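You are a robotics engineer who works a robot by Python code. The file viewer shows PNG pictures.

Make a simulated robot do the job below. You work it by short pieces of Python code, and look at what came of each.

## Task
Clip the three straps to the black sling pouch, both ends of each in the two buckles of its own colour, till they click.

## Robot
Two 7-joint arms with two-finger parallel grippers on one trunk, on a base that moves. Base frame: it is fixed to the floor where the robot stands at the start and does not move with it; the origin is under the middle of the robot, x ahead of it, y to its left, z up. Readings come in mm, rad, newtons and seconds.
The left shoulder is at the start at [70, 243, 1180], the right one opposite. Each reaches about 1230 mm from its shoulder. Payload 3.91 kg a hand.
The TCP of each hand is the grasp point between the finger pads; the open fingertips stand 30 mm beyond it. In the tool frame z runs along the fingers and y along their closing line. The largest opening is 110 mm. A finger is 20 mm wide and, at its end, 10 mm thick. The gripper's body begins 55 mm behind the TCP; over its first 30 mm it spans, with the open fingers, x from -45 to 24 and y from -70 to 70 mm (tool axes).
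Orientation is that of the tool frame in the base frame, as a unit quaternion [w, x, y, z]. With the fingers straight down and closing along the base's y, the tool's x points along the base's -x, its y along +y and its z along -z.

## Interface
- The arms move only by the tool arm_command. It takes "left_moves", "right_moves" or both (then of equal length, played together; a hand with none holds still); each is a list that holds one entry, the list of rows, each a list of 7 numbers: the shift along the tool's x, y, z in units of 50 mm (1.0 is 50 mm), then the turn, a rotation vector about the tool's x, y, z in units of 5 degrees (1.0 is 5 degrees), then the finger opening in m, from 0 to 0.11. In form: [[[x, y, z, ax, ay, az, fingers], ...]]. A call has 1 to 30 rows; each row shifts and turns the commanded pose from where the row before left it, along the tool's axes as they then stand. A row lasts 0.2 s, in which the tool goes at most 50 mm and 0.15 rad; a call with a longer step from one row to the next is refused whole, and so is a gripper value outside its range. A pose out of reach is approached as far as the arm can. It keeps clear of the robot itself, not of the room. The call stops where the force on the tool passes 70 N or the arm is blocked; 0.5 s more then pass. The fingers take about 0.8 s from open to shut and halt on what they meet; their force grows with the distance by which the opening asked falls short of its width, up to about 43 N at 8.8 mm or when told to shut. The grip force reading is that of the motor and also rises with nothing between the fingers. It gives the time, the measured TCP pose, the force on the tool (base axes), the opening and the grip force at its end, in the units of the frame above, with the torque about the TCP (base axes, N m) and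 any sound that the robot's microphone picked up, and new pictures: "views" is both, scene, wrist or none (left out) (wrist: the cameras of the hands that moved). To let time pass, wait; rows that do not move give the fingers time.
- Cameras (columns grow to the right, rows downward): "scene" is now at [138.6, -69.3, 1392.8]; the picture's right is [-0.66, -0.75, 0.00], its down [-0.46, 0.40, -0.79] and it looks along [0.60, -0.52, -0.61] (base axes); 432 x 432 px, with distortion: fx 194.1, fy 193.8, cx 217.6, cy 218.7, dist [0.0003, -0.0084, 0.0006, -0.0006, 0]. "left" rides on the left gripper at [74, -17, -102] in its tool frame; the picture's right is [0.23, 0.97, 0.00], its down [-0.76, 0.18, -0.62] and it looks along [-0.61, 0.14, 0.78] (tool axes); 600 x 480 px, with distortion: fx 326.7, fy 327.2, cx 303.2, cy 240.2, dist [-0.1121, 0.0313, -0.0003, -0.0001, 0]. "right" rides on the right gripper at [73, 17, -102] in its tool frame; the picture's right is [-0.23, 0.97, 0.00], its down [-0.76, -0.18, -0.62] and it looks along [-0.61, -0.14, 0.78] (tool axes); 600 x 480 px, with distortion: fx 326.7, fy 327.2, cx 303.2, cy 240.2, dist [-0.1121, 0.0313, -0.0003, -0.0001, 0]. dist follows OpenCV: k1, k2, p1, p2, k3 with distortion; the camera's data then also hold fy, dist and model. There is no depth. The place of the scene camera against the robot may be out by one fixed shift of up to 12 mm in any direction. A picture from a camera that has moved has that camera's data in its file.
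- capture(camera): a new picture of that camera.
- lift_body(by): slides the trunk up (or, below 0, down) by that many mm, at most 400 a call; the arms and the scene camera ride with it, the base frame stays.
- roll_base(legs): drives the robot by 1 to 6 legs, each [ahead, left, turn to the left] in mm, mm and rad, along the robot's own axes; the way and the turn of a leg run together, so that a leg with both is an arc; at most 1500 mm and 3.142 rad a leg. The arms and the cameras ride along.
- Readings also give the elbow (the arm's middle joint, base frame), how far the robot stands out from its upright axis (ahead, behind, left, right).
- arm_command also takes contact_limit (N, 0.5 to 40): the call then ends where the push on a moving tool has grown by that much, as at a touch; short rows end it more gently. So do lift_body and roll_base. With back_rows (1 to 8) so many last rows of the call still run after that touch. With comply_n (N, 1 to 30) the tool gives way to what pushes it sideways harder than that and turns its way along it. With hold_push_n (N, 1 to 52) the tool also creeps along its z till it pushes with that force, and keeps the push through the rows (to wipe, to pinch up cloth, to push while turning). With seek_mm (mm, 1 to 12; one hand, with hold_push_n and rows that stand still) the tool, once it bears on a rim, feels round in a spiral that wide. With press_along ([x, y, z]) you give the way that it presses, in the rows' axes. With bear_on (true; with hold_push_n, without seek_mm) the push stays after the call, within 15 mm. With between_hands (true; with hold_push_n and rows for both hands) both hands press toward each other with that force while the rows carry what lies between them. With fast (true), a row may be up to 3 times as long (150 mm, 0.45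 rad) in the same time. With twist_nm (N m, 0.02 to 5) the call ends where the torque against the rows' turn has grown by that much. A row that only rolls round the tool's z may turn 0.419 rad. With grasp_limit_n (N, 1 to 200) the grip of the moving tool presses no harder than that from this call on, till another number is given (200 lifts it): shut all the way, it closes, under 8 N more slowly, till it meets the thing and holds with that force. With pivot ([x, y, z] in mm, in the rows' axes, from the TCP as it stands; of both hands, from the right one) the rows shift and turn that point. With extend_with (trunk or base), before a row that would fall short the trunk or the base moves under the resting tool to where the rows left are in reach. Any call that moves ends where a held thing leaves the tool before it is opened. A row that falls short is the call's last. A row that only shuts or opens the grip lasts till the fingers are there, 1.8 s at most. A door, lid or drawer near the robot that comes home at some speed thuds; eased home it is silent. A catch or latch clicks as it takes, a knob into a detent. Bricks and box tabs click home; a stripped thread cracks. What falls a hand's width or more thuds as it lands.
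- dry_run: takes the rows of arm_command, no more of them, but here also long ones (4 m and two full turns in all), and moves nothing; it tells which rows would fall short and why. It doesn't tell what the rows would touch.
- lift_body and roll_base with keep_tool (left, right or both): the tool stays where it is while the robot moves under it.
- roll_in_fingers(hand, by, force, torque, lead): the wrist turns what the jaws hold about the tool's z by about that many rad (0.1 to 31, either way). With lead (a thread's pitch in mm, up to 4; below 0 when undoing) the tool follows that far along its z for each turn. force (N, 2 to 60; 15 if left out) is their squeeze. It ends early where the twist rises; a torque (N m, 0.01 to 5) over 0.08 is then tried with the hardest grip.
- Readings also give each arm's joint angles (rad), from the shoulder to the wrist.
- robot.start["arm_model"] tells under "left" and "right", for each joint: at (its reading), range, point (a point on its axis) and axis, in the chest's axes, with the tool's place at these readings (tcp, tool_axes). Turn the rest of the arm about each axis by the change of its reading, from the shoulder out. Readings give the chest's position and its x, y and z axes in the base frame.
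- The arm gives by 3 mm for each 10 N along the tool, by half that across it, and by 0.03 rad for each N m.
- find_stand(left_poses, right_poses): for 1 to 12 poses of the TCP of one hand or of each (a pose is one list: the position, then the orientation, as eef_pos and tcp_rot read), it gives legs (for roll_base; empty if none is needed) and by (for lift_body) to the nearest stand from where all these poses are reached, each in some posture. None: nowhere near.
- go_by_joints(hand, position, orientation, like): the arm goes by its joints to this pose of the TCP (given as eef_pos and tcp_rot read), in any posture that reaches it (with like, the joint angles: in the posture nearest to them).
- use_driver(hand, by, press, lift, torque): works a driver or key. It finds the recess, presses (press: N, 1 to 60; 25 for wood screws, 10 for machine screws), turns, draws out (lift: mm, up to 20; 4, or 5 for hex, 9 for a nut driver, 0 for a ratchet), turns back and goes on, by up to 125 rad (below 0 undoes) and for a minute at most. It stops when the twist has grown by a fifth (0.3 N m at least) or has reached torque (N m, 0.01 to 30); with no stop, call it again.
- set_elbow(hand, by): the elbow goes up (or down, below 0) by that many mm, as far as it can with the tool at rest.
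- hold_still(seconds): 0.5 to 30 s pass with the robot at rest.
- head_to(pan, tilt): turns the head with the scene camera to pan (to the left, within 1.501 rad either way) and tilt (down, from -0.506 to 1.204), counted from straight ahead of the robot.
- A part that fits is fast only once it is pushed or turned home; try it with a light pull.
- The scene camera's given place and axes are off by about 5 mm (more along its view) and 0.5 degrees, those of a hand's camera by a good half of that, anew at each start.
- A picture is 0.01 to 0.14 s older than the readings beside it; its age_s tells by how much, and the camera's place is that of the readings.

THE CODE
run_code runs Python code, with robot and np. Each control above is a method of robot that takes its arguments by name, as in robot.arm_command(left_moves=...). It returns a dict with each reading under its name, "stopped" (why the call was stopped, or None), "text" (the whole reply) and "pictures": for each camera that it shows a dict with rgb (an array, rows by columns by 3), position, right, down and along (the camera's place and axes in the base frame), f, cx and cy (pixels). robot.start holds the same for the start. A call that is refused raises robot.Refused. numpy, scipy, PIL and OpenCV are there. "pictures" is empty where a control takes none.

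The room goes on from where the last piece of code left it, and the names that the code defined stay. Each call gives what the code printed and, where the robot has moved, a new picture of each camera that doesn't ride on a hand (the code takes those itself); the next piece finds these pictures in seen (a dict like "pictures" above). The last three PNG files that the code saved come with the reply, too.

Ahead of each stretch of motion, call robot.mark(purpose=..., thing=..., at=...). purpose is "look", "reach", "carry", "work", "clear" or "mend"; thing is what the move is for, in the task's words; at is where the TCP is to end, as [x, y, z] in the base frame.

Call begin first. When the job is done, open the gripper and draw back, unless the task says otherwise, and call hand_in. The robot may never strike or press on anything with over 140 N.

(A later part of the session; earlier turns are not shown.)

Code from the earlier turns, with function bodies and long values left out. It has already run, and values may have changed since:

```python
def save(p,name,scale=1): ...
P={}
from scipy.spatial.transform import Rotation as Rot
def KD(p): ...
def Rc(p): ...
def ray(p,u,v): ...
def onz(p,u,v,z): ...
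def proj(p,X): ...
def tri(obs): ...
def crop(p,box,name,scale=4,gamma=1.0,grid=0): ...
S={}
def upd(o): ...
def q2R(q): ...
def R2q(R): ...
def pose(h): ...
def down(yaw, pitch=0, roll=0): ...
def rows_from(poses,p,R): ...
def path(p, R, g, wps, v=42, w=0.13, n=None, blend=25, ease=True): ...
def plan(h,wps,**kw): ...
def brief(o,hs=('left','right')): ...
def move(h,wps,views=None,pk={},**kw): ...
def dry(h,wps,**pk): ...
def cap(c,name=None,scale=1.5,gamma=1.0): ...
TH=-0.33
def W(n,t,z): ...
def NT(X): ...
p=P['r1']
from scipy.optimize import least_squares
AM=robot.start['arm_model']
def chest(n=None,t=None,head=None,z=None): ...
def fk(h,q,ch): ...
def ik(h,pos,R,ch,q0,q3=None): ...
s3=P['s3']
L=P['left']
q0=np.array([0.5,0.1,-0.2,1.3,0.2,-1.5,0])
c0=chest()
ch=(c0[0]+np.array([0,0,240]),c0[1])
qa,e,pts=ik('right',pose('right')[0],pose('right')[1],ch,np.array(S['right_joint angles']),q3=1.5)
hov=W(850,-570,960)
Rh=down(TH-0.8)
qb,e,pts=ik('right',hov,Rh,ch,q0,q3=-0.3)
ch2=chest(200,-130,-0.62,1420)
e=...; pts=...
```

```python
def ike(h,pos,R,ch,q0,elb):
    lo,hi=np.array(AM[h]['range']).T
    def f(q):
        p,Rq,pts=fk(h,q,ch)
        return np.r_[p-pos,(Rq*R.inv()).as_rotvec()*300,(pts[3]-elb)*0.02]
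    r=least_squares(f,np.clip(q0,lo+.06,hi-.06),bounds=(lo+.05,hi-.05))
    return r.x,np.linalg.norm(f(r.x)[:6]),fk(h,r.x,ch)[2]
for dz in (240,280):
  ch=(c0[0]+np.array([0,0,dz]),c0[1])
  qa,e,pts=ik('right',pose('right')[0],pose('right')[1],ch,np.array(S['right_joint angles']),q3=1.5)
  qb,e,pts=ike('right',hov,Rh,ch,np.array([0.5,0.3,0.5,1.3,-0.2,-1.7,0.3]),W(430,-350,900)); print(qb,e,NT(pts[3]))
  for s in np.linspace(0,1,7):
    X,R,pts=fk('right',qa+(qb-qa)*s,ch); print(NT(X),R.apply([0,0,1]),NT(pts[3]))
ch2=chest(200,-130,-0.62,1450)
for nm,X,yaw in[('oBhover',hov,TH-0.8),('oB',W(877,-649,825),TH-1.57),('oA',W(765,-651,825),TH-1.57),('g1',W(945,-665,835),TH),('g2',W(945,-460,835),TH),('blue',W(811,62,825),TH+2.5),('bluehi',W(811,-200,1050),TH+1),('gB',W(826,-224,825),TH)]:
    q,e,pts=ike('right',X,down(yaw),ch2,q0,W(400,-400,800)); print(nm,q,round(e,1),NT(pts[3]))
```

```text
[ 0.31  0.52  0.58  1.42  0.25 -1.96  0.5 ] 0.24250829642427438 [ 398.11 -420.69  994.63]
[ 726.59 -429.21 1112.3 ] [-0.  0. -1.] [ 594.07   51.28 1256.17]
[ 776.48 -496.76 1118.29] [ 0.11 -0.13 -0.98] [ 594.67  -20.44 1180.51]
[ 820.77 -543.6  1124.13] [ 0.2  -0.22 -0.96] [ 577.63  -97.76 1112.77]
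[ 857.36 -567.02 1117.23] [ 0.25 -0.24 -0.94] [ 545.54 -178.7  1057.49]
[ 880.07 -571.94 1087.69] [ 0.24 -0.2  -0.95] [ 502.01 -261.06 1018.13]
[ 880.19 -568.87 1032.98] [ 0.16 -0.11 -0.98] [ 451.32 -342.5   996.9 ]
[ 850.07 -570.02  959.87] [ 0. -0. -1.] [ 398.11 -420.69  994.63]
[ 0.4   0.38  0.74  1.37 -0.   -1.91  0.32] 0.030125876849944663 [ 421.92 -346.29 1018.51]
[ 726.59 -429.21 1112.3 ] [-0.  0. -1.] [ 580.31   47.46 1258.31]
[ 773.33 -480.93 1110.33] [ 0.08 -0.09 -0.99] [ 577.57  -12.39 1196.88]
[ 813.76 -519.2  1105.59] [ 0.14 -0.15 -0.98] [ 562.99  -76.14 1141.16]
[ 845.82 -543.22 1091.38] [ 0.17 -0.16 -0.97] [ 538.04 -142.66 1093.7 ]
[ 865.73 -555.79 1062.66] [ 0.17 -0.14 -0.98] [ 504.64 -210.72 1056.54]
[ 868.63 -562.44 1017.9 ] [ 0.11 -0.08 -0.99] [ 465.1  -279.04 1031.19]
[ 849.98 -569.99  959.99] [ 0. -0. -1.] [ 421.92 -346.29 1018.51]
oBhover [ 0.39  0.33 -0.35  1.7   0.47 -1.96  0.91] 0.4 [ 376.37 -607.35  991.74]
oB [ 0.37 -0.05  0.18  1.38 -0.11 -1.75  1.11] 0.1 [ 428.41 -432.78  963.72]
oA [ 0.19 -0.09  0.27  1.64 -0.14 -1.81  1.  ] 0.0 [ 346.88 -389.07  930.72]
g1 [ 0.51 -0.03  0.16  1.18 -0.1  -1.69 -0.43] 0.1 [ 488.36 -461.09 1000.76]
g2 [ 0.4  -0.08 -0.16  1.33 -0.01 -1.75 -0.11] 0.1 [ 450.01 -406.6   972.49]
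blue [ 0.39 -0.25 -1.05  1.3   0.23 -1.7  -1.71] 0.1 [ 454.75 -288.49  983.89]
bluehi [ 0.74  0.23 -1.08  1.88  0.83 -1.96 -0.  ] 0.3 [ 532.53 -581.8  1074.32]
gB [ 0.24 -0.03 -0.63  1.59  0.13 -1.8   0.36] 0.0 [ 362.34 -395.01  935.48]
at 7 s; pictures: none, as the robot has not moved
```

```python
hov=W(850,-570,945); Rh=down(TH-0.8)
robot.mark(purpose='reach',thing='orange strap',at=list(hov))
o=upd(robot.lift_body(by=280,keep_tool='right')); brief(o); print(S['right_joint angles'],S['chest position'])
qb,e,pts=ike('right',hov,Rh,chest(),np.array([0.4,0.38,0.74,1.37,0,-1.91,0.32]),W(430,-340,900)); print(qb,e,NT(pts[3]))
if not o['stopped']:
    o=upd(robot.go_by_joints(hand='right',position=list(map(float,hov)),orientation=list(map(float,R2q(Rh))),like=list(map(float,qb)))); brief(o); print(S['right_joint angles'],NT(np.array(S['right_elbow'])))
cap('right','r2',1.7,0.7); cap('scene','s4',2.5); cap('left','l2')
```

```text
stopped: None t 8.0
left [762.4, -98.4, 1116.3] [-0.001, 0.0, 1.0, 0.001] F [0.3, -0.4, 0.0] T [0.01, 0.0, 0.04] w 109.9 gf 0.0 elb [597.1, 361.3, 1206.1]
right [548.9, -642.2, 1111.4] [-0.001, 0.164, 0.987, 0.0] F [0.4, -0.1, 0.1] T [0.0, -0.02, -0.01] w 110.4 gf 0.0 elb [588.8, -140.4, 1295.7]
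  | right hand out of reach, approached as far as the arm can: row 1
[1.773, -0.251, 1.522, 2.004, -1.782, -1.58, -1.428] [13.6, -1.5, 1187.0]
[ 1.11  0.14  1.2   1.55 -1.06 -1.96 -0.37] 0.1443205355120532 [ 636.41 -151.06  963.33]
stopped: None t 10.8
left [761.1, -98.6, 1117.7] [0.0, 0.0, 1.0, 0.001] F [0.3, -0.5, -0.3] T [-0.01, -0.01, -0.02] w 109.9 gf 0.0 elb [595.9, 369.3, 1207.9]
right [619.9, -814.8, 946.0] [0.0, 0.535, 0.845, 0.0] F [-0.7, 0.0, -0.5] T [-0.01, 0.03, -0.02] w 110.4 gf 0.0 elb [581.8, -322.8, 1035.3]
[1.255, 0.086, 1.342, 1.585, -1.239, -1.817, -0.463] [ 655.01 -116.85 1035.3 ]
at 11 s; pictures: scene, r2.png, s4.png, l2.png
```

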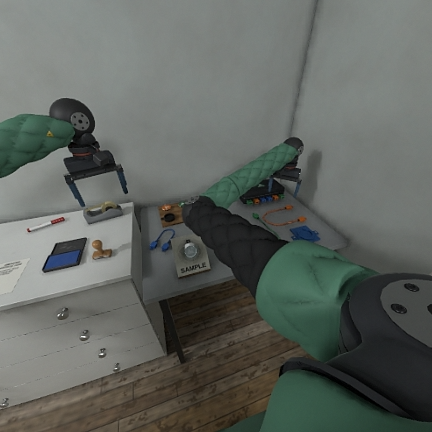

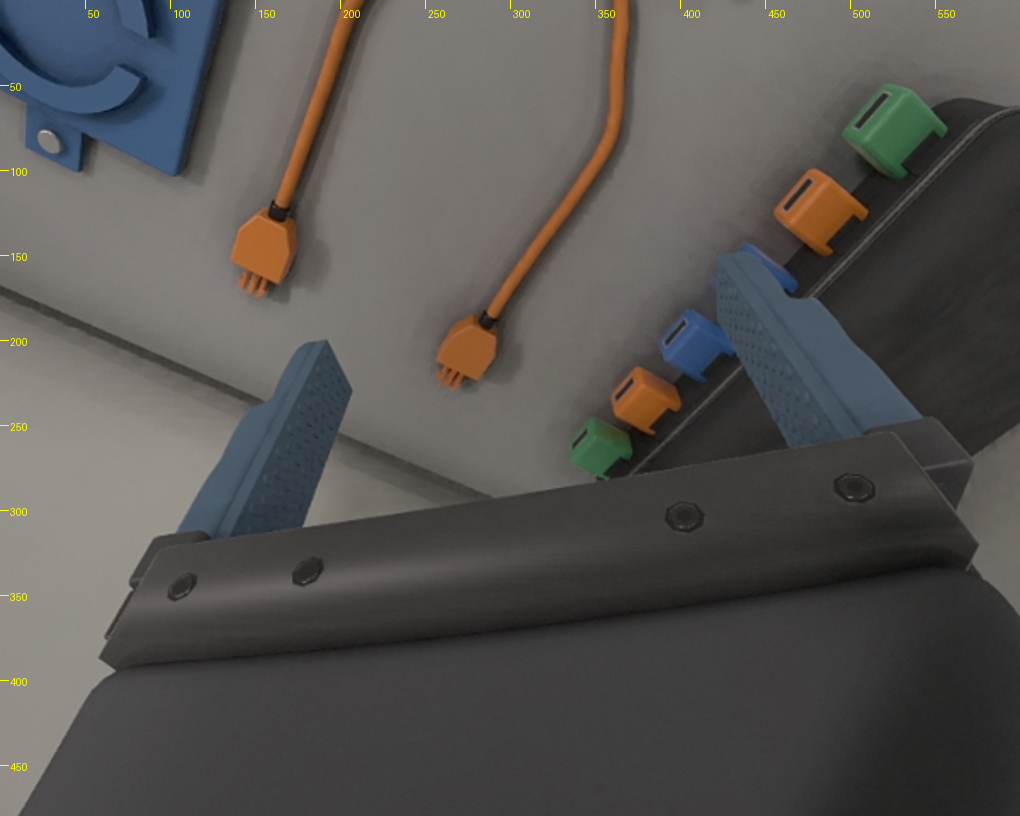

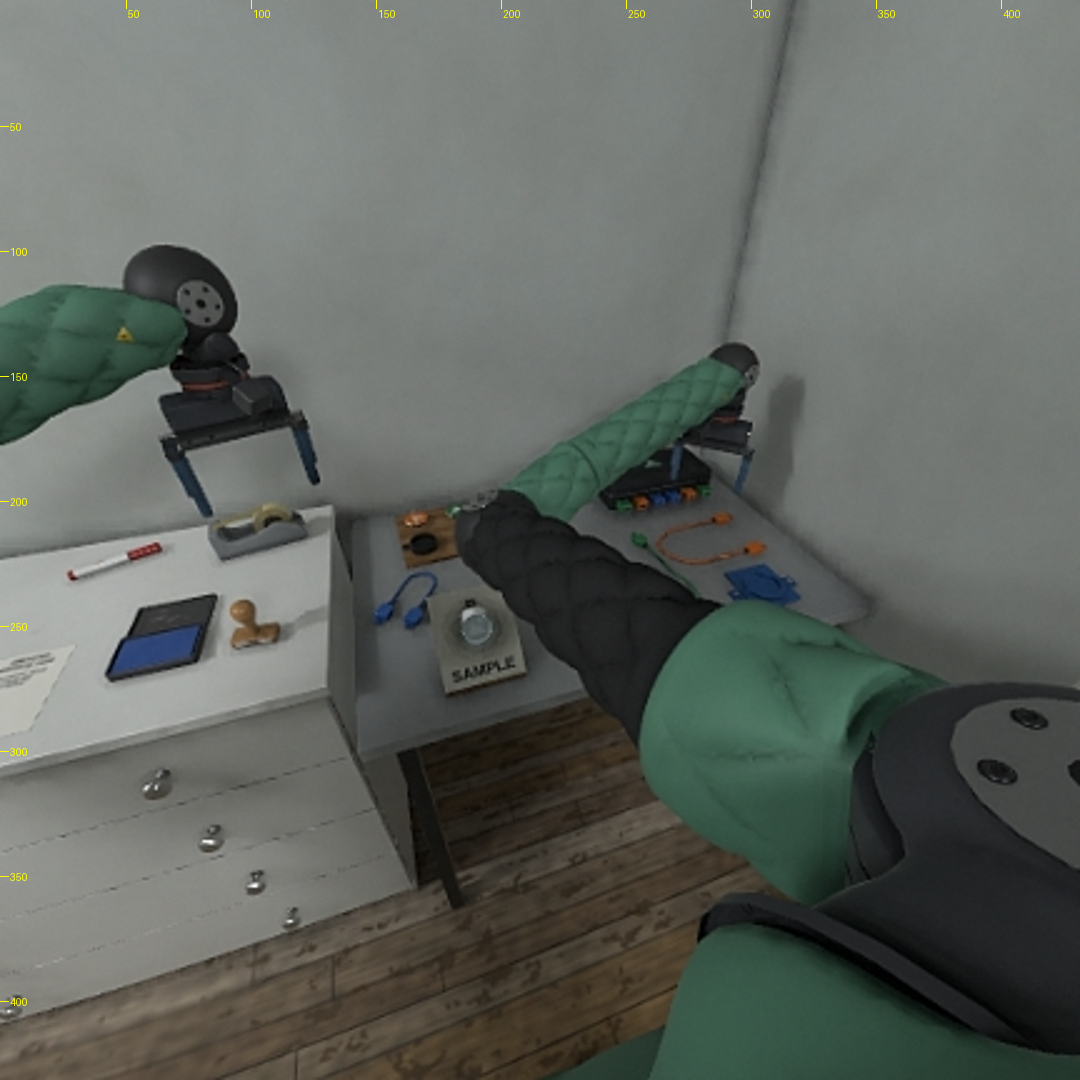

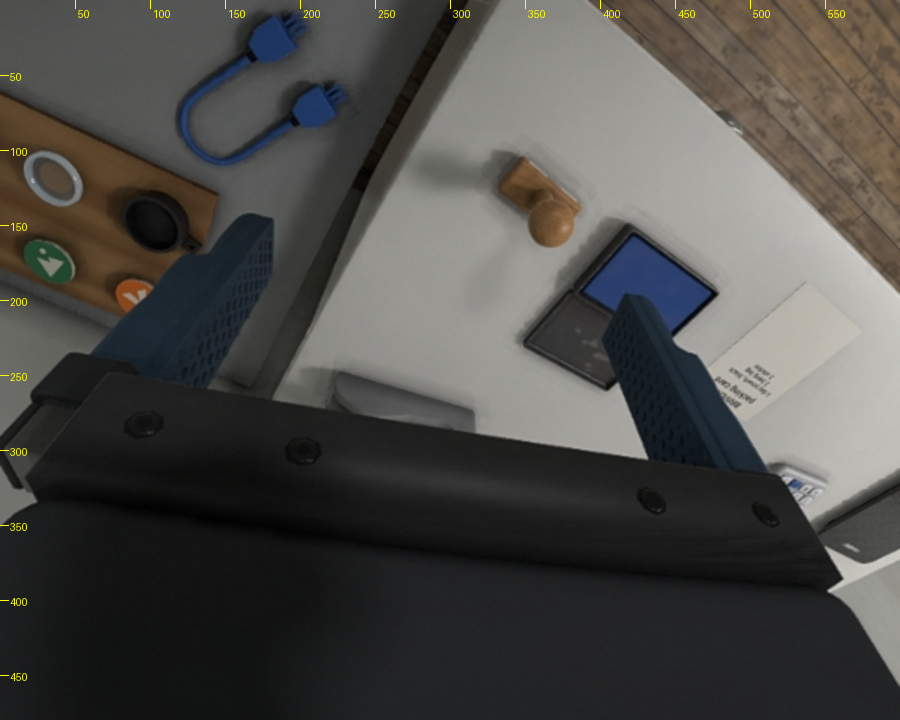

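```python
p=P['r2']
crop(p,(440,35,570,165),'a.png',8,0.7,grid=10)
crop(p,(320,165,450,295),'b.png',8,0.7,grid=10)
crop(p,(120,100,310,240),'c.png',6,0.7,grid=10)
```

```text
at 11 s; pictures: a.png, b.png, c.png
```

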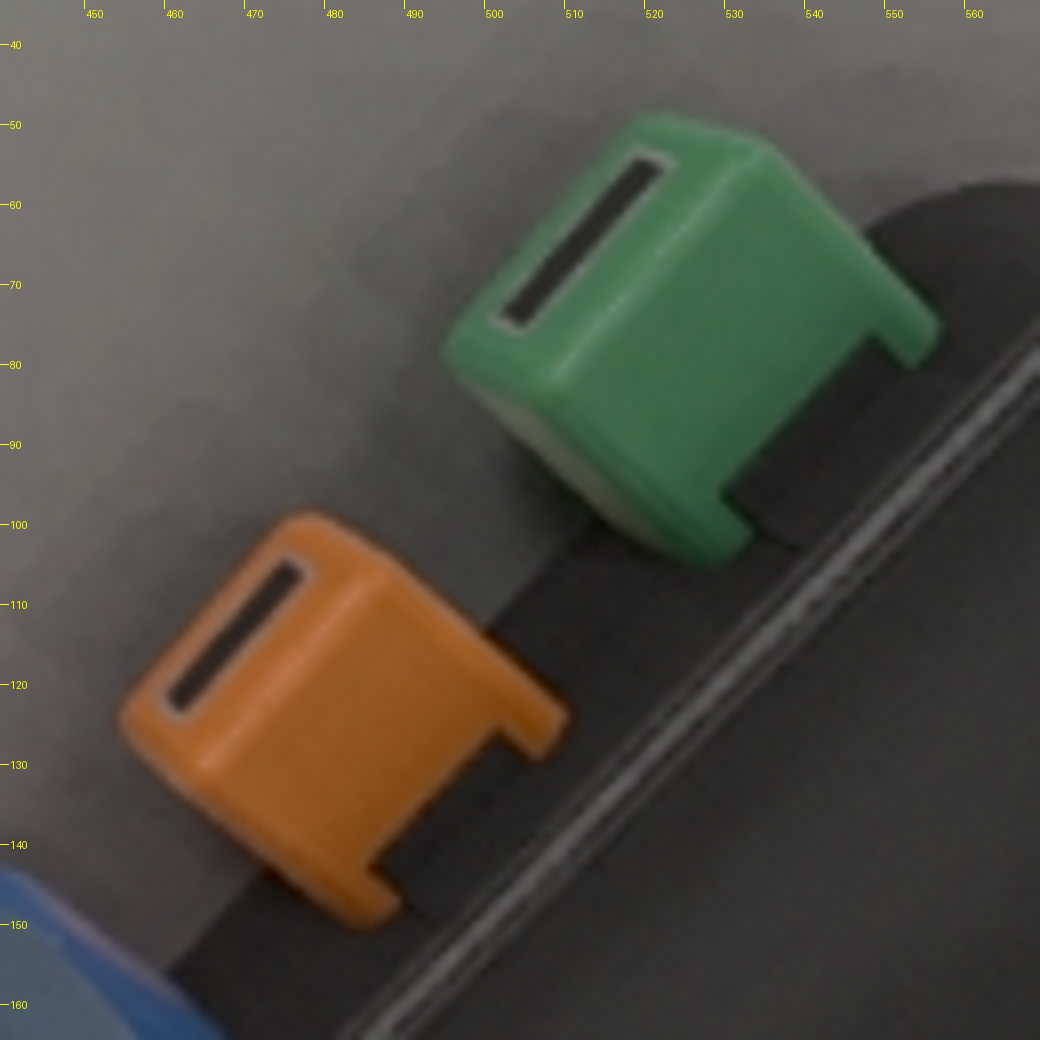

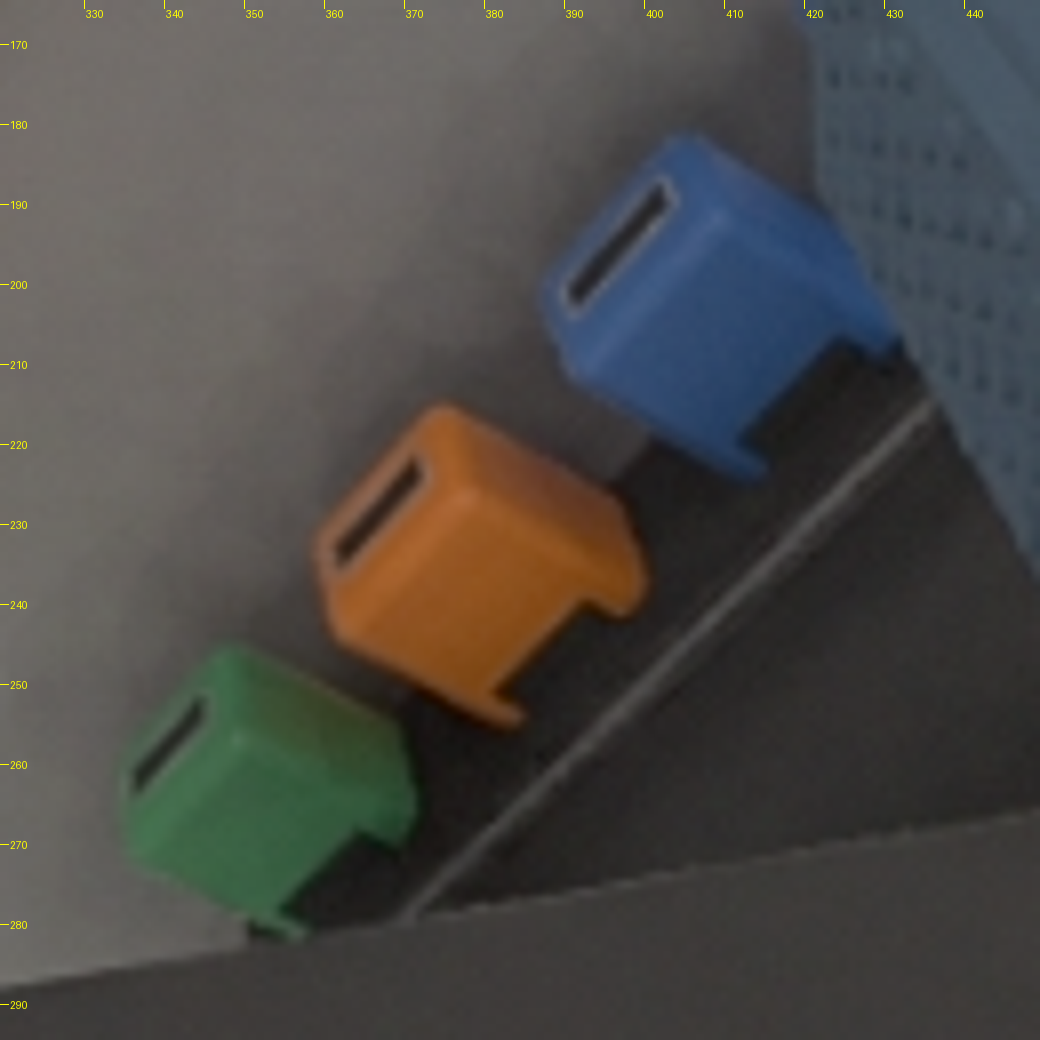

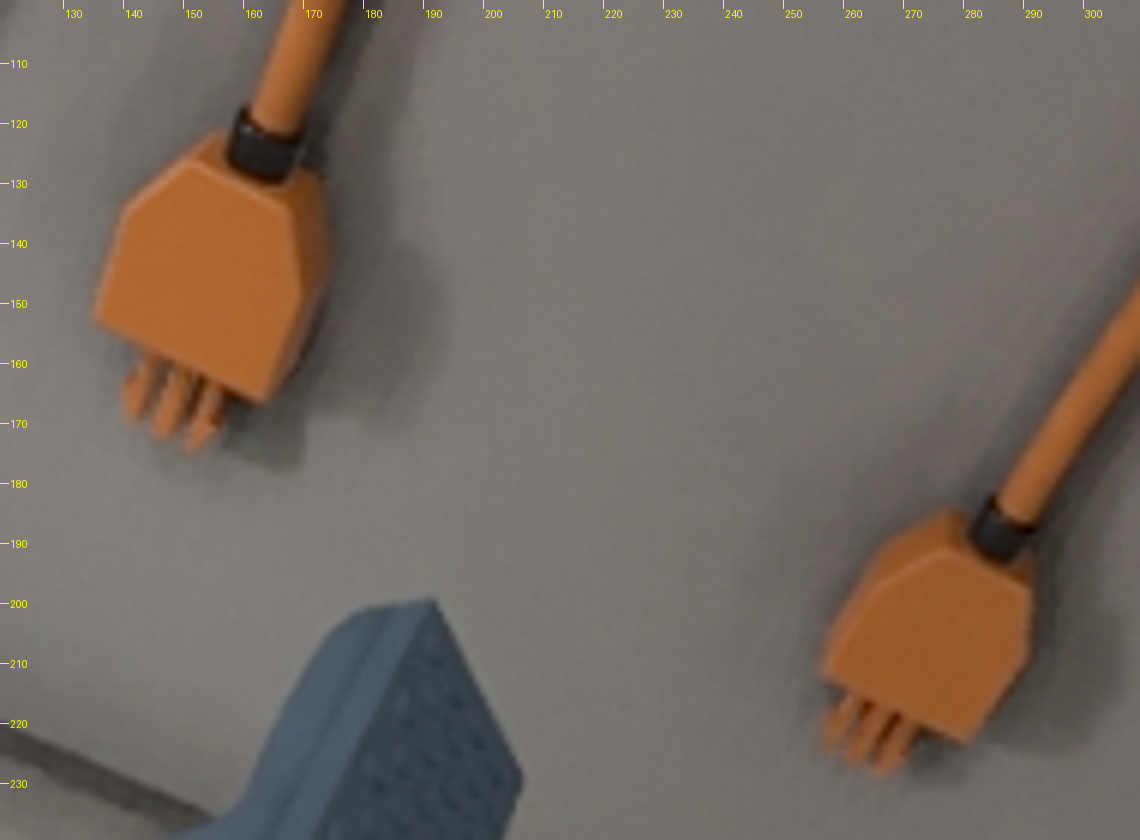

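```python
r1,r2=P['r1'],P['r2']
for n_,a,b in[('g2',(317,231.5),(512.1,64.6)),('o2',(291.5,236),(468.75,113.9)),('b1',(242.8,245),(396.75,195.1)),('o1',(219.2,249.3),(366.9,228.5)),('oA c1',(137.1,136.3),(135,152.2)),('oA c2',(146.5,152.9),(163.7,166.8)),('screw',(110.5,63),(28.2,82))]:
    X,e=tri([(r1,*a),(r2,*b)]); print(n_,NT(X),e)
for z in(803,806):
  print('oA',[NT(onz(r2,u,v,z)) for u,v in[(135,152.2),(163.7,166.8),(140.3,134.5),(169.5,148.7),(151.3,126.2),(167.8,134.2)]])
  print('oB',[NT(onz(r2,120+u/6-.5,100+v/6-.5,z)) for u,v in[(824,672),(966,744),(878,582),(1028,656),(945,548),(1030,592)]])
print(r2['position'],NT(r2['position']))
```

```text
g2 [ 949.27 -460.14  815.41] [2.0, 2.0]
o2 [ 947.84 -500.06  817.12] [2.0, 2.0]
b1 [ 935.81 -572.8   834.93] [1.7, 1.7]
o1 [ 927.56 -604.1   847.13] [0.6, 0.6]
oA c1 [ 749.27 -654.87  813.92] [0.3, 0.3]
oA c2 [ 773.11 -654.13  814.97] [1.0, 1.0]
screw [ 661.82 -646.01  805.23] [0.1, 0.1]
oA [array([ 746.42, -662.36,  803.  ]), array([ 771.23, -663.09,  803.  ]), array([ 746.38, -645.35,  803.  ]), array([ 770.6 , -645.18,  803.  ]), array([ 752.27, -634.44,  803.  ]), array([ 765.66, -634.21,  803.  ])]
oB [array([ 857.63, -663.06,  803.  ]), array([ 882.12, -663.67,  803.  ]), array([ 857.45, -645.1 ,  803.  ]), array([ 882.3 , -644.93,  803.  ]), array([ 863.08, -635.19,  803.  ]), array([ 877.08, -635.26,  803.  ])]
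oA [array([ 747.19, -660.41,  806.  ]), array([ 771.7 , -661.13,  806.  ]), array([ 747.16, -643.62,  806.  ]), array([ 771.08, -643.44,  806.  ]), array([ 752.97, -632.84,  806.  ]), array([ 766.2 , -632.61,  806.  ])]
oB [array([ 857.04, -661.11,  806.  ]), array([ 881.23, -661.7 ,  806.  ]), array([ 856.86, -643.37,  806.  ]), array([ 881.41, -643.2 ,  806.  ]), array([ 862.42, -633.58,  806.  ]), array([ 876.25, -633.64,  806.  ])]
[ 602.7 -739.2 1047.2] [ 809.71 -504.01 1047.2 ]
at 11 s; pictures: none, as the robot has not moved
```

```python
robot.mark(purpose='reach',thing='orange strap',at=list(hov))
o=upd(robot.lift_body(by=255,keep_tool='right')); brief(o); print(S['right_joint angles'],S['chest position'],NT(np.array(S['right_elbow'])),S['trunk travel left (down, up)'],S['robot x, y, heading'])
```

```text
stopped: None t 15.2
left [760.8, -98.7, 1371.9] [-0.001, 0.0, 1.0, 0.001] F [-0.5, -0.3, -0.3] T [0.04, 0.02, 0.0] w 109.9 gf 0.1 elb [595.2, 367.4, 1459.0]
right [619.3, -814.2, 944.3] [0.0, 0.535, 0.845, 0.0] F [0.3, 0.6, -0.5] T [-0.03, 0.01, 0.01] w 110.4 gf 0.1 elb [533.3, -317.3, 1174.8]
[1.04, 0.07, 1.55, 1.415, -1.03, -1.543, -0.361] [16.6, -3.8, 1445.1] [ 607.34 -127.37 1174.8 ] [-891.0, 49.0] [-0.2, 0.8, 0.007]
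at 15 s; pictures: scene
```

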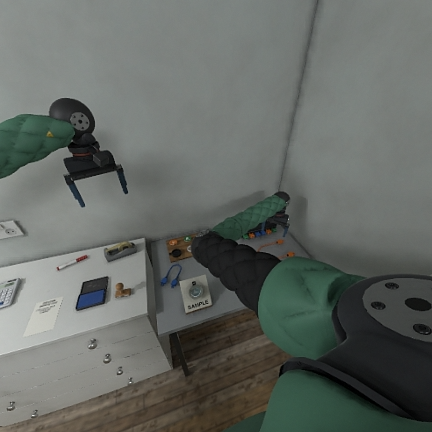

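```python
o=upd(robot.set_elbow(hand='right',by=-190)); brief(o); print(S['right_joint angles'],S['chest position'],NT(np.array(S['right_elbow'])))
```

```text
stopped: None t 17.4
left [761.1, -98.6, 1372.4] [-0.001, 0.0, 1.0, 0.001] F [-0.7, -0.8, 0.2] T [-0.02, -0.01, 0.0] w 109.9 gf 0.1 elb [598.0, 370.5, 1457.8]
right [619.4, -813.8, 944.7] [0.0, 0.535, 0.845, 0.0] F [1.0, -0.7, -0.5] T [0.02, 0.0, 0.03] w 110.4 gf 0.0 elb [332.4, -414.0, 1004.5]
  | right hand out of reach, approached as far as the arm can: row 1
[0.496, 0.271, 0.89, 1.415, -0.234, -1.916, 0.145] [13.8, -5.3, 1444.6] [ 448.62 -283.95 1004.5 ]
at 17 s; pictures: scene
```

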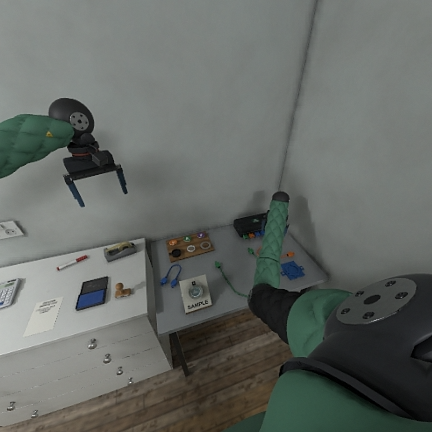

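```python
P['s5']=seen['scene']
pre=W(868,-644,880); Rg=down(TH-np.pi/2)
robot.mark(purpose='reach',thing='orange strap',at=list(pre))
o=move('right',[(pre,Rg,50)],pk=dict(v=30))
print(S['right_joint angles'],NT(np.array(S['right_elbow'])))
cap('right','r3',1.7,0.7)
crop(P['s5'],(150,190,340,340),'a.png',6,0.8,grid=20)
```

```text
stopped: None t 19.5
right [611.1, -891.6, 881.1] [0.001, 0.813, 0.582, 0.0] F [0.1, 0.3, 0.4] T [-0.01, 0.0, 0.0] w 50.1 gf 0.0 elb [373.3, -442.1, 1043.0]
  | right joints allow a turn about the tool's z of: [2.443, -4.538]
[0.614, 0.316, 1.086, 1.159, -0.4, -1.702, 0.773] [ 496.42 -297.28 1043.  ]
at 19 s; pictures: scene, r3.png, a.png
```

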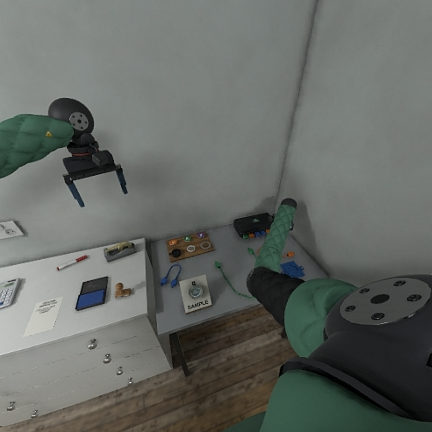

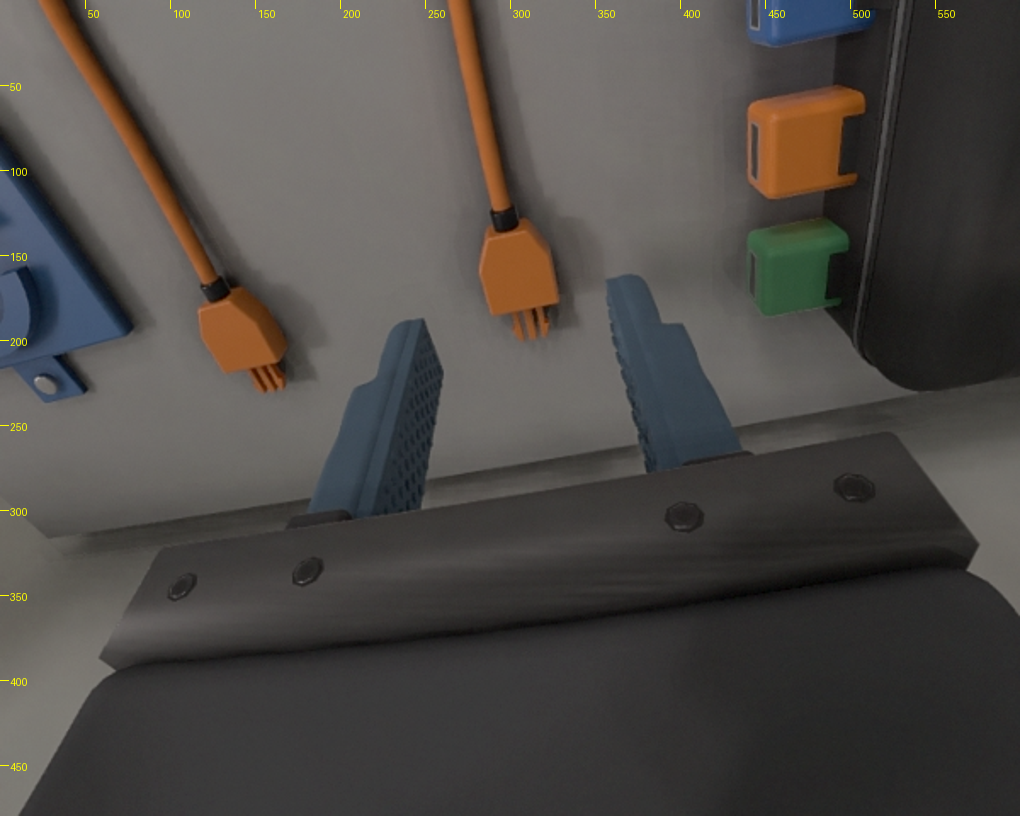

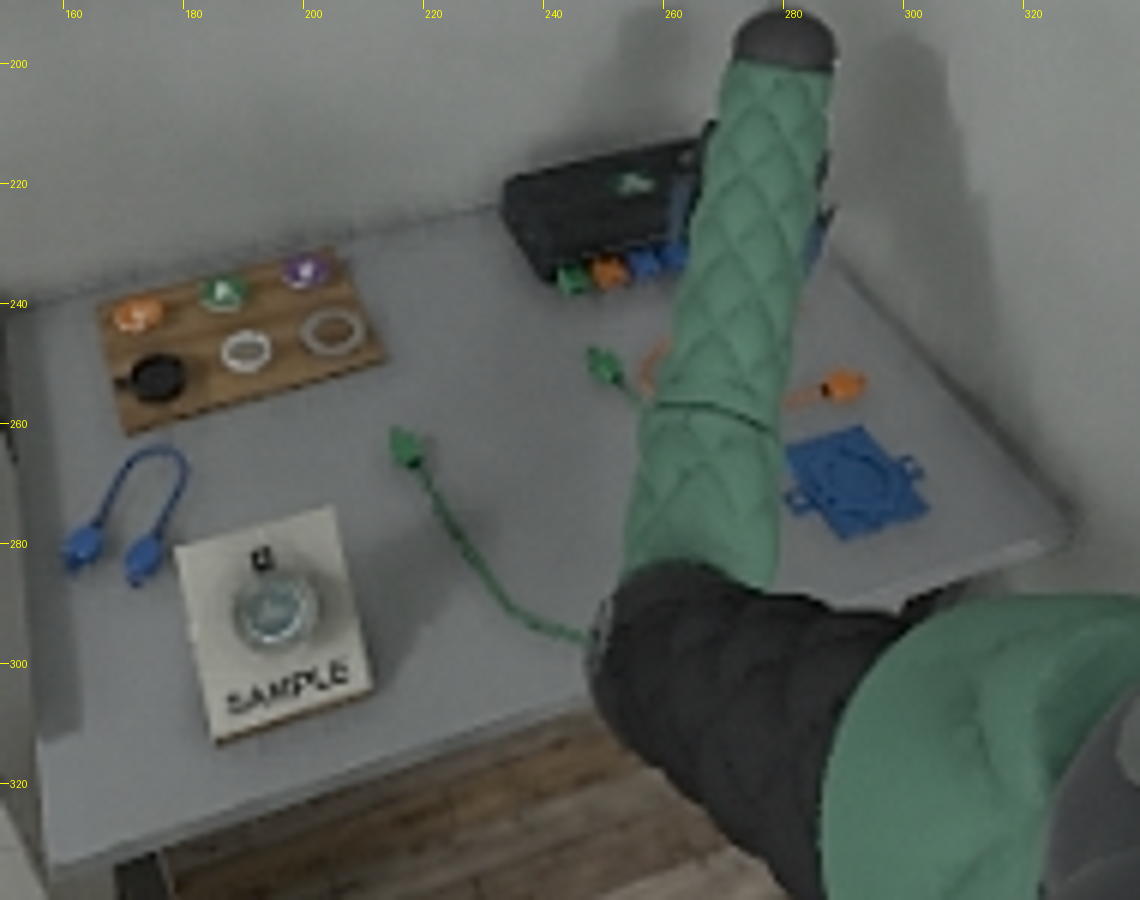

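```python
p=P['r3']
crop(p,(225,110,395,240),'a.png',7,0.7,grid=10)
crop(p,(425,30,555,200),'b.png',6,0.7,grid=10)
crop(p,(10,150,180,250),'c.png',7,0.7,grid=10)
```

```text
at 19 s; pictures: a.png, b.png, c.png
```

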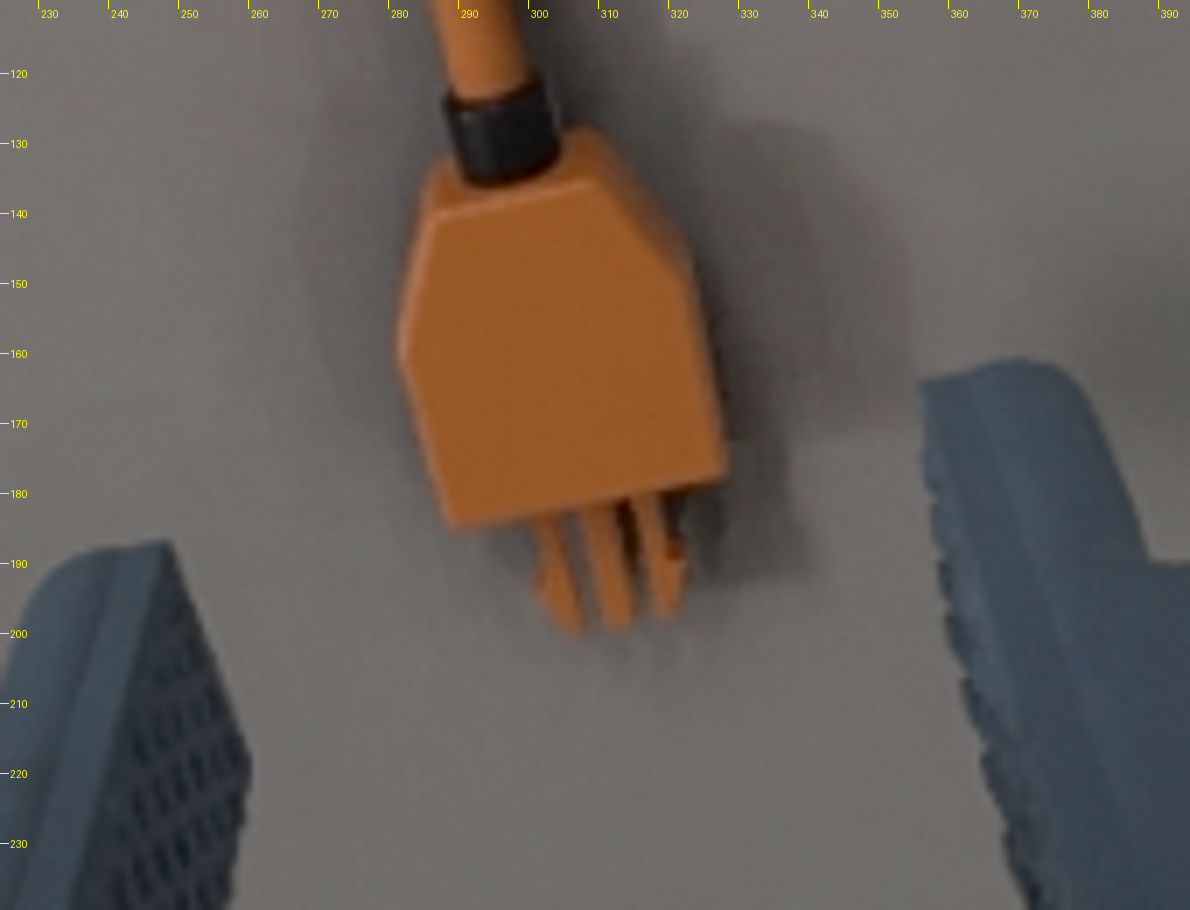

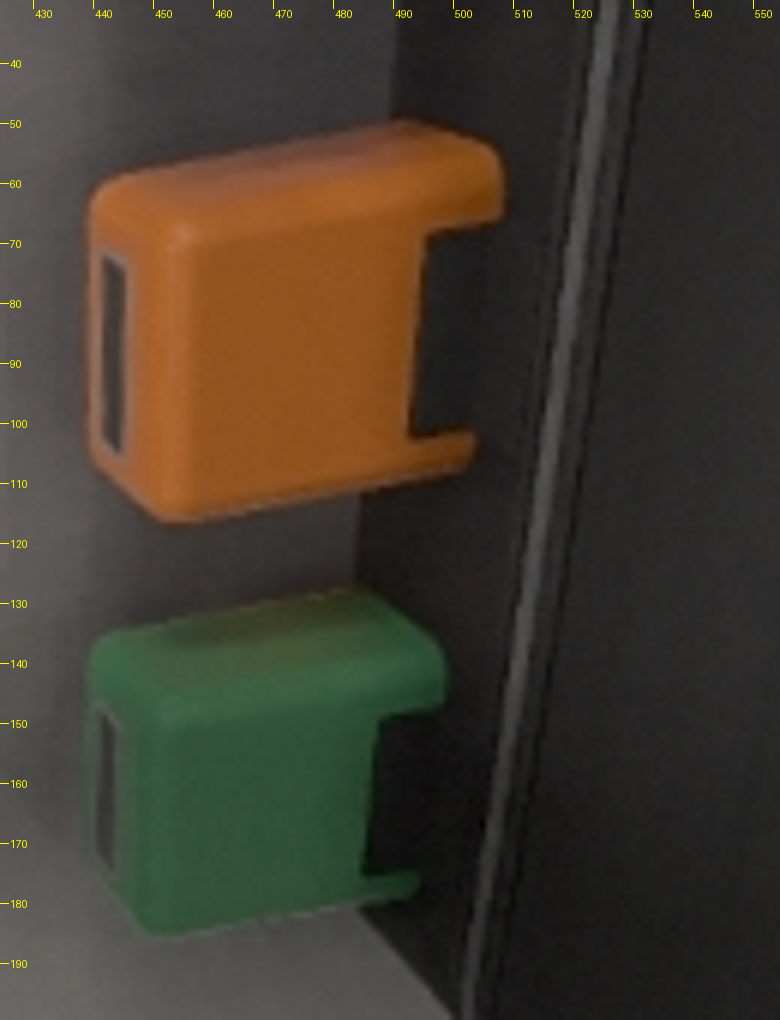

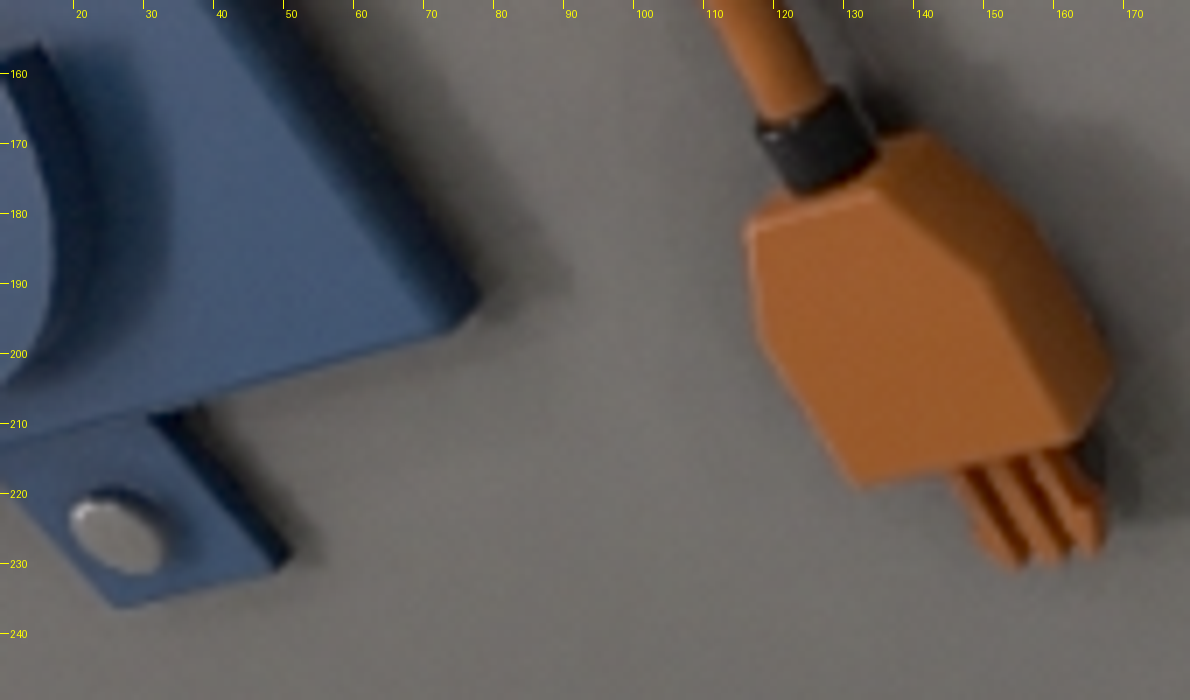

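```python
def px(o,s,X,Y): return (o[0]+X/s-.5,o[1]+Y/s-.5)
OB=[]  # (view,name,u,v,sigma)
def add(view,d,sig=0.5):
    for k,(u,v) in d.items(): OB.append((view,k,u,v,sig))
add('r1',dict(g2=(317,231.5),o2=(291.5,236),b2=(267,240.5),b1=(242.8,245),o1=(219.2,249.3),A1=(137.1,136.3),A2=(146.5,152.9),sc=(110.5,63)))
o_=(120,100)
add('r2',dict(g2=(512.1,64.6),o2=(468.75,113.9),b1=(396.75,195.1),o1=(366.9,228.5),g1=(340.6,257.6),A1=(135,152.2),A2=(163.7,166.8),A3=(140.3,134.5),A4=(169.5,148.7),A5=(151.3,126.2),A6=(167.8,134.2),sc=(28.2,82),
   B1=px(o_,6,824,672),B2=px(o_,6,966,744),B3=px(o_,6,878,582),B4=px(o_,6,1028,656),B5=px(o_,6,945,548),B6=px(o_,6,1030,592),
   o1L=px((320,165),8,586,601),o1R=px((320,165),8,497,693),g1L=px((320,165),8,357,830),g1R=px((320,165),8,281,908)))
a=(225,110);b=(425,30);c=(10,150)
add('r3',dict(B1=px(a,7,452,531),B2=px(a,7,727,477),B3=px(a,7,400,352),B4=px(a,7,686,290),B5=px(a,7,435,217),B6=px(a,7,595,184),
   o1=px(b,6,114,354),g1=px(b,6,107,790),o1L=px(b,6,426,236),o1R=px(b,6,409,437),g1L=px(b,6,379,718),g1R=px(b,6,362,876),
   A1=px(c,7,859,489),A2=px(c,7,1073,442),A3=px(c,7,760,340),A4=px(c,7,984,286),A5=px(c,7,748,231),A6=px(c,7,872,199),sc=px(c,7,115,535)))
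add('right',dict(sc=(436/1.5-.2,344/1.5-.2)),0.8)
FING=[((10,-25.05,30),(248.5,186.9)),((-10,-25.05,30),(260.4,218.8)),((10,25.05,30),(355.8,164.1)),((10,-55.2,30),(191.7,199.3)),((-10,-55.2,30),(206.7,229.2))]
# nominal camera in the tool frame
pT,RT=pose('right'); r3=P['r3']
def orth(M):
    U,_,Vt=np.linalg.svd(M); return U@Vt
camT=dict(r3); camT['position']=RT.inv().apply(r3['position']-pT)
for k in('right','down','along'): camT[k]=RT.inv().apply(r3[k])
print(camT['position'],Rc(camT))
def corr(p,x):
    q=dict(p); R=orth(Rc(p)); q['position']=np.array(p['position'])+R.T@x[:3]
    R2=Rot.from_rotvec(x[3:6]).as_matrix()@R; q['right'],q['down'],q['along']=R2; return q
def bundle(usef=True,show=True):
    from collections import Counter
    cnt=Counter(o[1] for o in OB); names=[k for k in cnt if cnt[k]>1]; views=sorted({o[0] for o in OB})
    X0=[tri([(P[o[0]],o[2],o[3]) for o in OB if o[1]==k])[0] for k in names]
    nv=len(views)
    def f(x):
        res=[x[:3]/2.5,x[3:6]/0.0045]; dv=x[6:6+6*nv].reshape(-1,6); Xs=x[6+6*nv:].reshape(-1,3)
        res.append((dv/np.array([.15,.15,.15,.0007,.0007,.0007])).ravel())
        for i,v in enumerate(views):
            c=corr(P[v],x[:6]+dv[i]); os=[o for o in OB if o[0]==v and o[1] in names]
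            uv=proj(c,[Xs[names.index(o[1])] for o in os])
            res.append(((uv-np.array([o[2:4] for o in os]))/np.array([o[4] for o in os])[:,None]).ravel())
        if usef: res.append(((proj(corr(camT,x[:6]),[a for a,b in FING])-np.array([b for a,b in FING]))/1.5).ravel())
        return np.concatenate(res)
    r=least_squares(f,np.r_[np.zeros(6+6*nv),np.ravel(X0)],x_scale='jac',loss='soft_l1',f_scale=2)
    C=np.sqrt(np.diag(np.linalg.inv(r.jac.T@r.jac)))
    Xs=dict(zip(names,r.x[6+6*nv:].reshape(-1,3)))
    print('cam',r.x[:3],np.degrees(r.x[3:6]),'sd',C[:3],np.degrees(C[3:6]),'cost',r.cost,len(r.fun))
    print('fing',proj(corr(camT,r.x[:6]),[a for a,b in FING])-np.array([b for a,b in FING]))
    if show:
        for i,k in enumerate(names): print(k,NT(Xs[k]),C[6+6*nv+3*i:9+6*nv+3*i])
    return r.x[:6],Xs
bundle(False,False)
CX,XS=bundle(True)
```

```text
[  74.65   16.54 -100.36] [[-0.23  0.97 -0.  ]
 [-0.76 -0.18 -0.62]
 [-0.61 -0.14  0.78]]
cam [-4.19 -4.15 -3.52] [-0.24 -0.39 -0.21] sd [1.32 2.4  2.81] [0.17 0.2  0.2 ] cost 22.602513838604125 128
fing [[ 5.8   9.92]
 [ 6.54 11.74]
 [ 6.38 10.14]
 [ 3.07 10.55]
 [ 4.37 12.37]]
cam [ 0.18  1.01 -8.33] [-0.12  0.19 -0.1 ] sd [0.61 0.53 1.46] [0.14 0.14 0.17] cost 36.38989550872959 138
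fing [[ 1.58 -0.1 ]
 [ 2.37  1.32]
 [-1.69  0.4 ]
 [ 1.21  0.39]
 [ 2.21  1.84]]
g2 [ 943.53 -459.16  824.46] [1.94 1.07 3.29]
o2 [ 942.54 -498.72  825.55] [2.3  1.34 4.19]
b1 [ 940.89 -576.87  827.38] [3.58 4.04 7.6 ]
o1 [ 942.06 -617.55  825.06] [1.03 1.23 2.55]
A1 [ 744.06 -658.46  812.37] [0.71 0.59 1.33]
A2 [ 768.72 -657.88  813.9 ] [0.65 0.59 1.32]
sc [ 654.86 -646.95  806.58] [0.77 0.63 1.21]
g1 [ 941.44 -656.26  825.79] [1.01 2.22 3.38]
A3 [ 743.73 -641.4   812.11] [0.85 0.58 1.44]
A4 [ 767.77 -641.44  812.21] [0.79 0.59 1.47]
A5 [ 749.64 -630.62  812.64] [0.81 0.56 1.41]
A6 [ 762.93 -630.45  813.02] [0.81 0.57 1.46]
B1 [ 854.   -658.57  813.41] [0.67 0.95 1.94]
B2 [ 878.14 -658.84  813.7 ] [0.65 1.16 2.21]
B3 [ 853.98 -641.69  812.42] [0.64 0.83 1.89]
B4 [ 878.18 -641.18  813.62] [0.64 1.02 2.22]
B5 [ 859.73 -631.28  812.5 ] [0.62 0.78 1.88]
B6 [ 872.96 -630.7   814.45] [0.61 0.84 1.97]
o1L [ 961.52 -609.98  836.01] [1.41 1.46 2.94]
o1R [ 960.98 -624.45  837.08] [1.47 1.88 3.34]
g1L [ 959.85 -647.31  838.53] [1.51 2.67 3.86]
g1R [ 959.83 -662.18  838.49] [1.49 3.23 4.14]
at 19 s; pictures: none, as the robot has not moved
```

```python
def cap(c,name=None,scale=1.5,gamma=1.0,show=True):
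    o=upd(robot.capture(camera=c)); p=o['pictures'][c]
    if c!='scene' and c+'_eef_pos' in S:
        p['tcp']=pose(c); p['w']=S[c+'_grip_width']
    if name:
        P[name]=p
        if show: crop(p,(0,0,p['rgb'].shape[1],p['rgb'].shape[0]),name+'.png',scale,gamma,grid=50)
    return p
g=W(866.1,-645.7,830)
robot.mark(purpose='reach',thing='orange strap',at=list(g))
o=move('right',[(W(866.1,-645.7,841),Rg,42)],pk=dict(v=20))
p=cap('right','r4',1.7,0.7)
print(NT(pose('right')[0]), p['tcp'][1].inv().apply(p['position']-p['tcp'][0]))
```

```text
stopped: None t 21.2
right [610.4, -890.7, 840.5] [-0.003, 0.814, 0.581, -0.002] F [0.0, 0.1, -0.1] T [-0.02, -0.01, -0.02] w 41.9 gf 0.1 elb [367.7, -443.8, 1041.5]
  | right joints allow a turn about the tool's z of: [2.443, -4.538]
[ 866.09 -644.84  840.5 ] [  73.58   16.71 -101.61]
at 21 s; pictures: scene, r4.png
```

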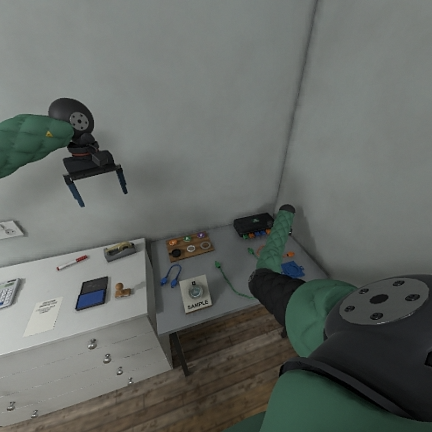

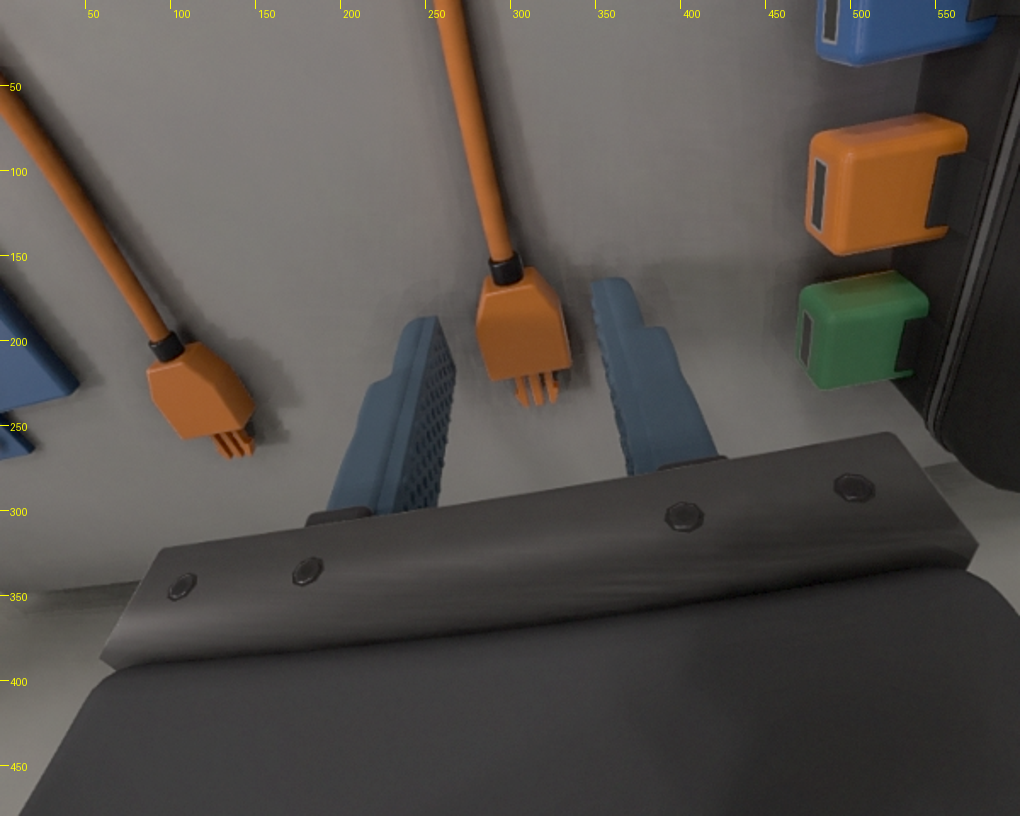

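```python
p=P['r4']
crop(p,(225,135,395,255),'a.png',7,0.7,grid=10)
crop(p,(455,55,585,240),'b.png',6,0.7,grid=10)
crop(p,(70,185,170,280),'c.png',8,0.7,grid=10)
```

```text
at 21 s; pictures: a.png, b.png, c.png
```

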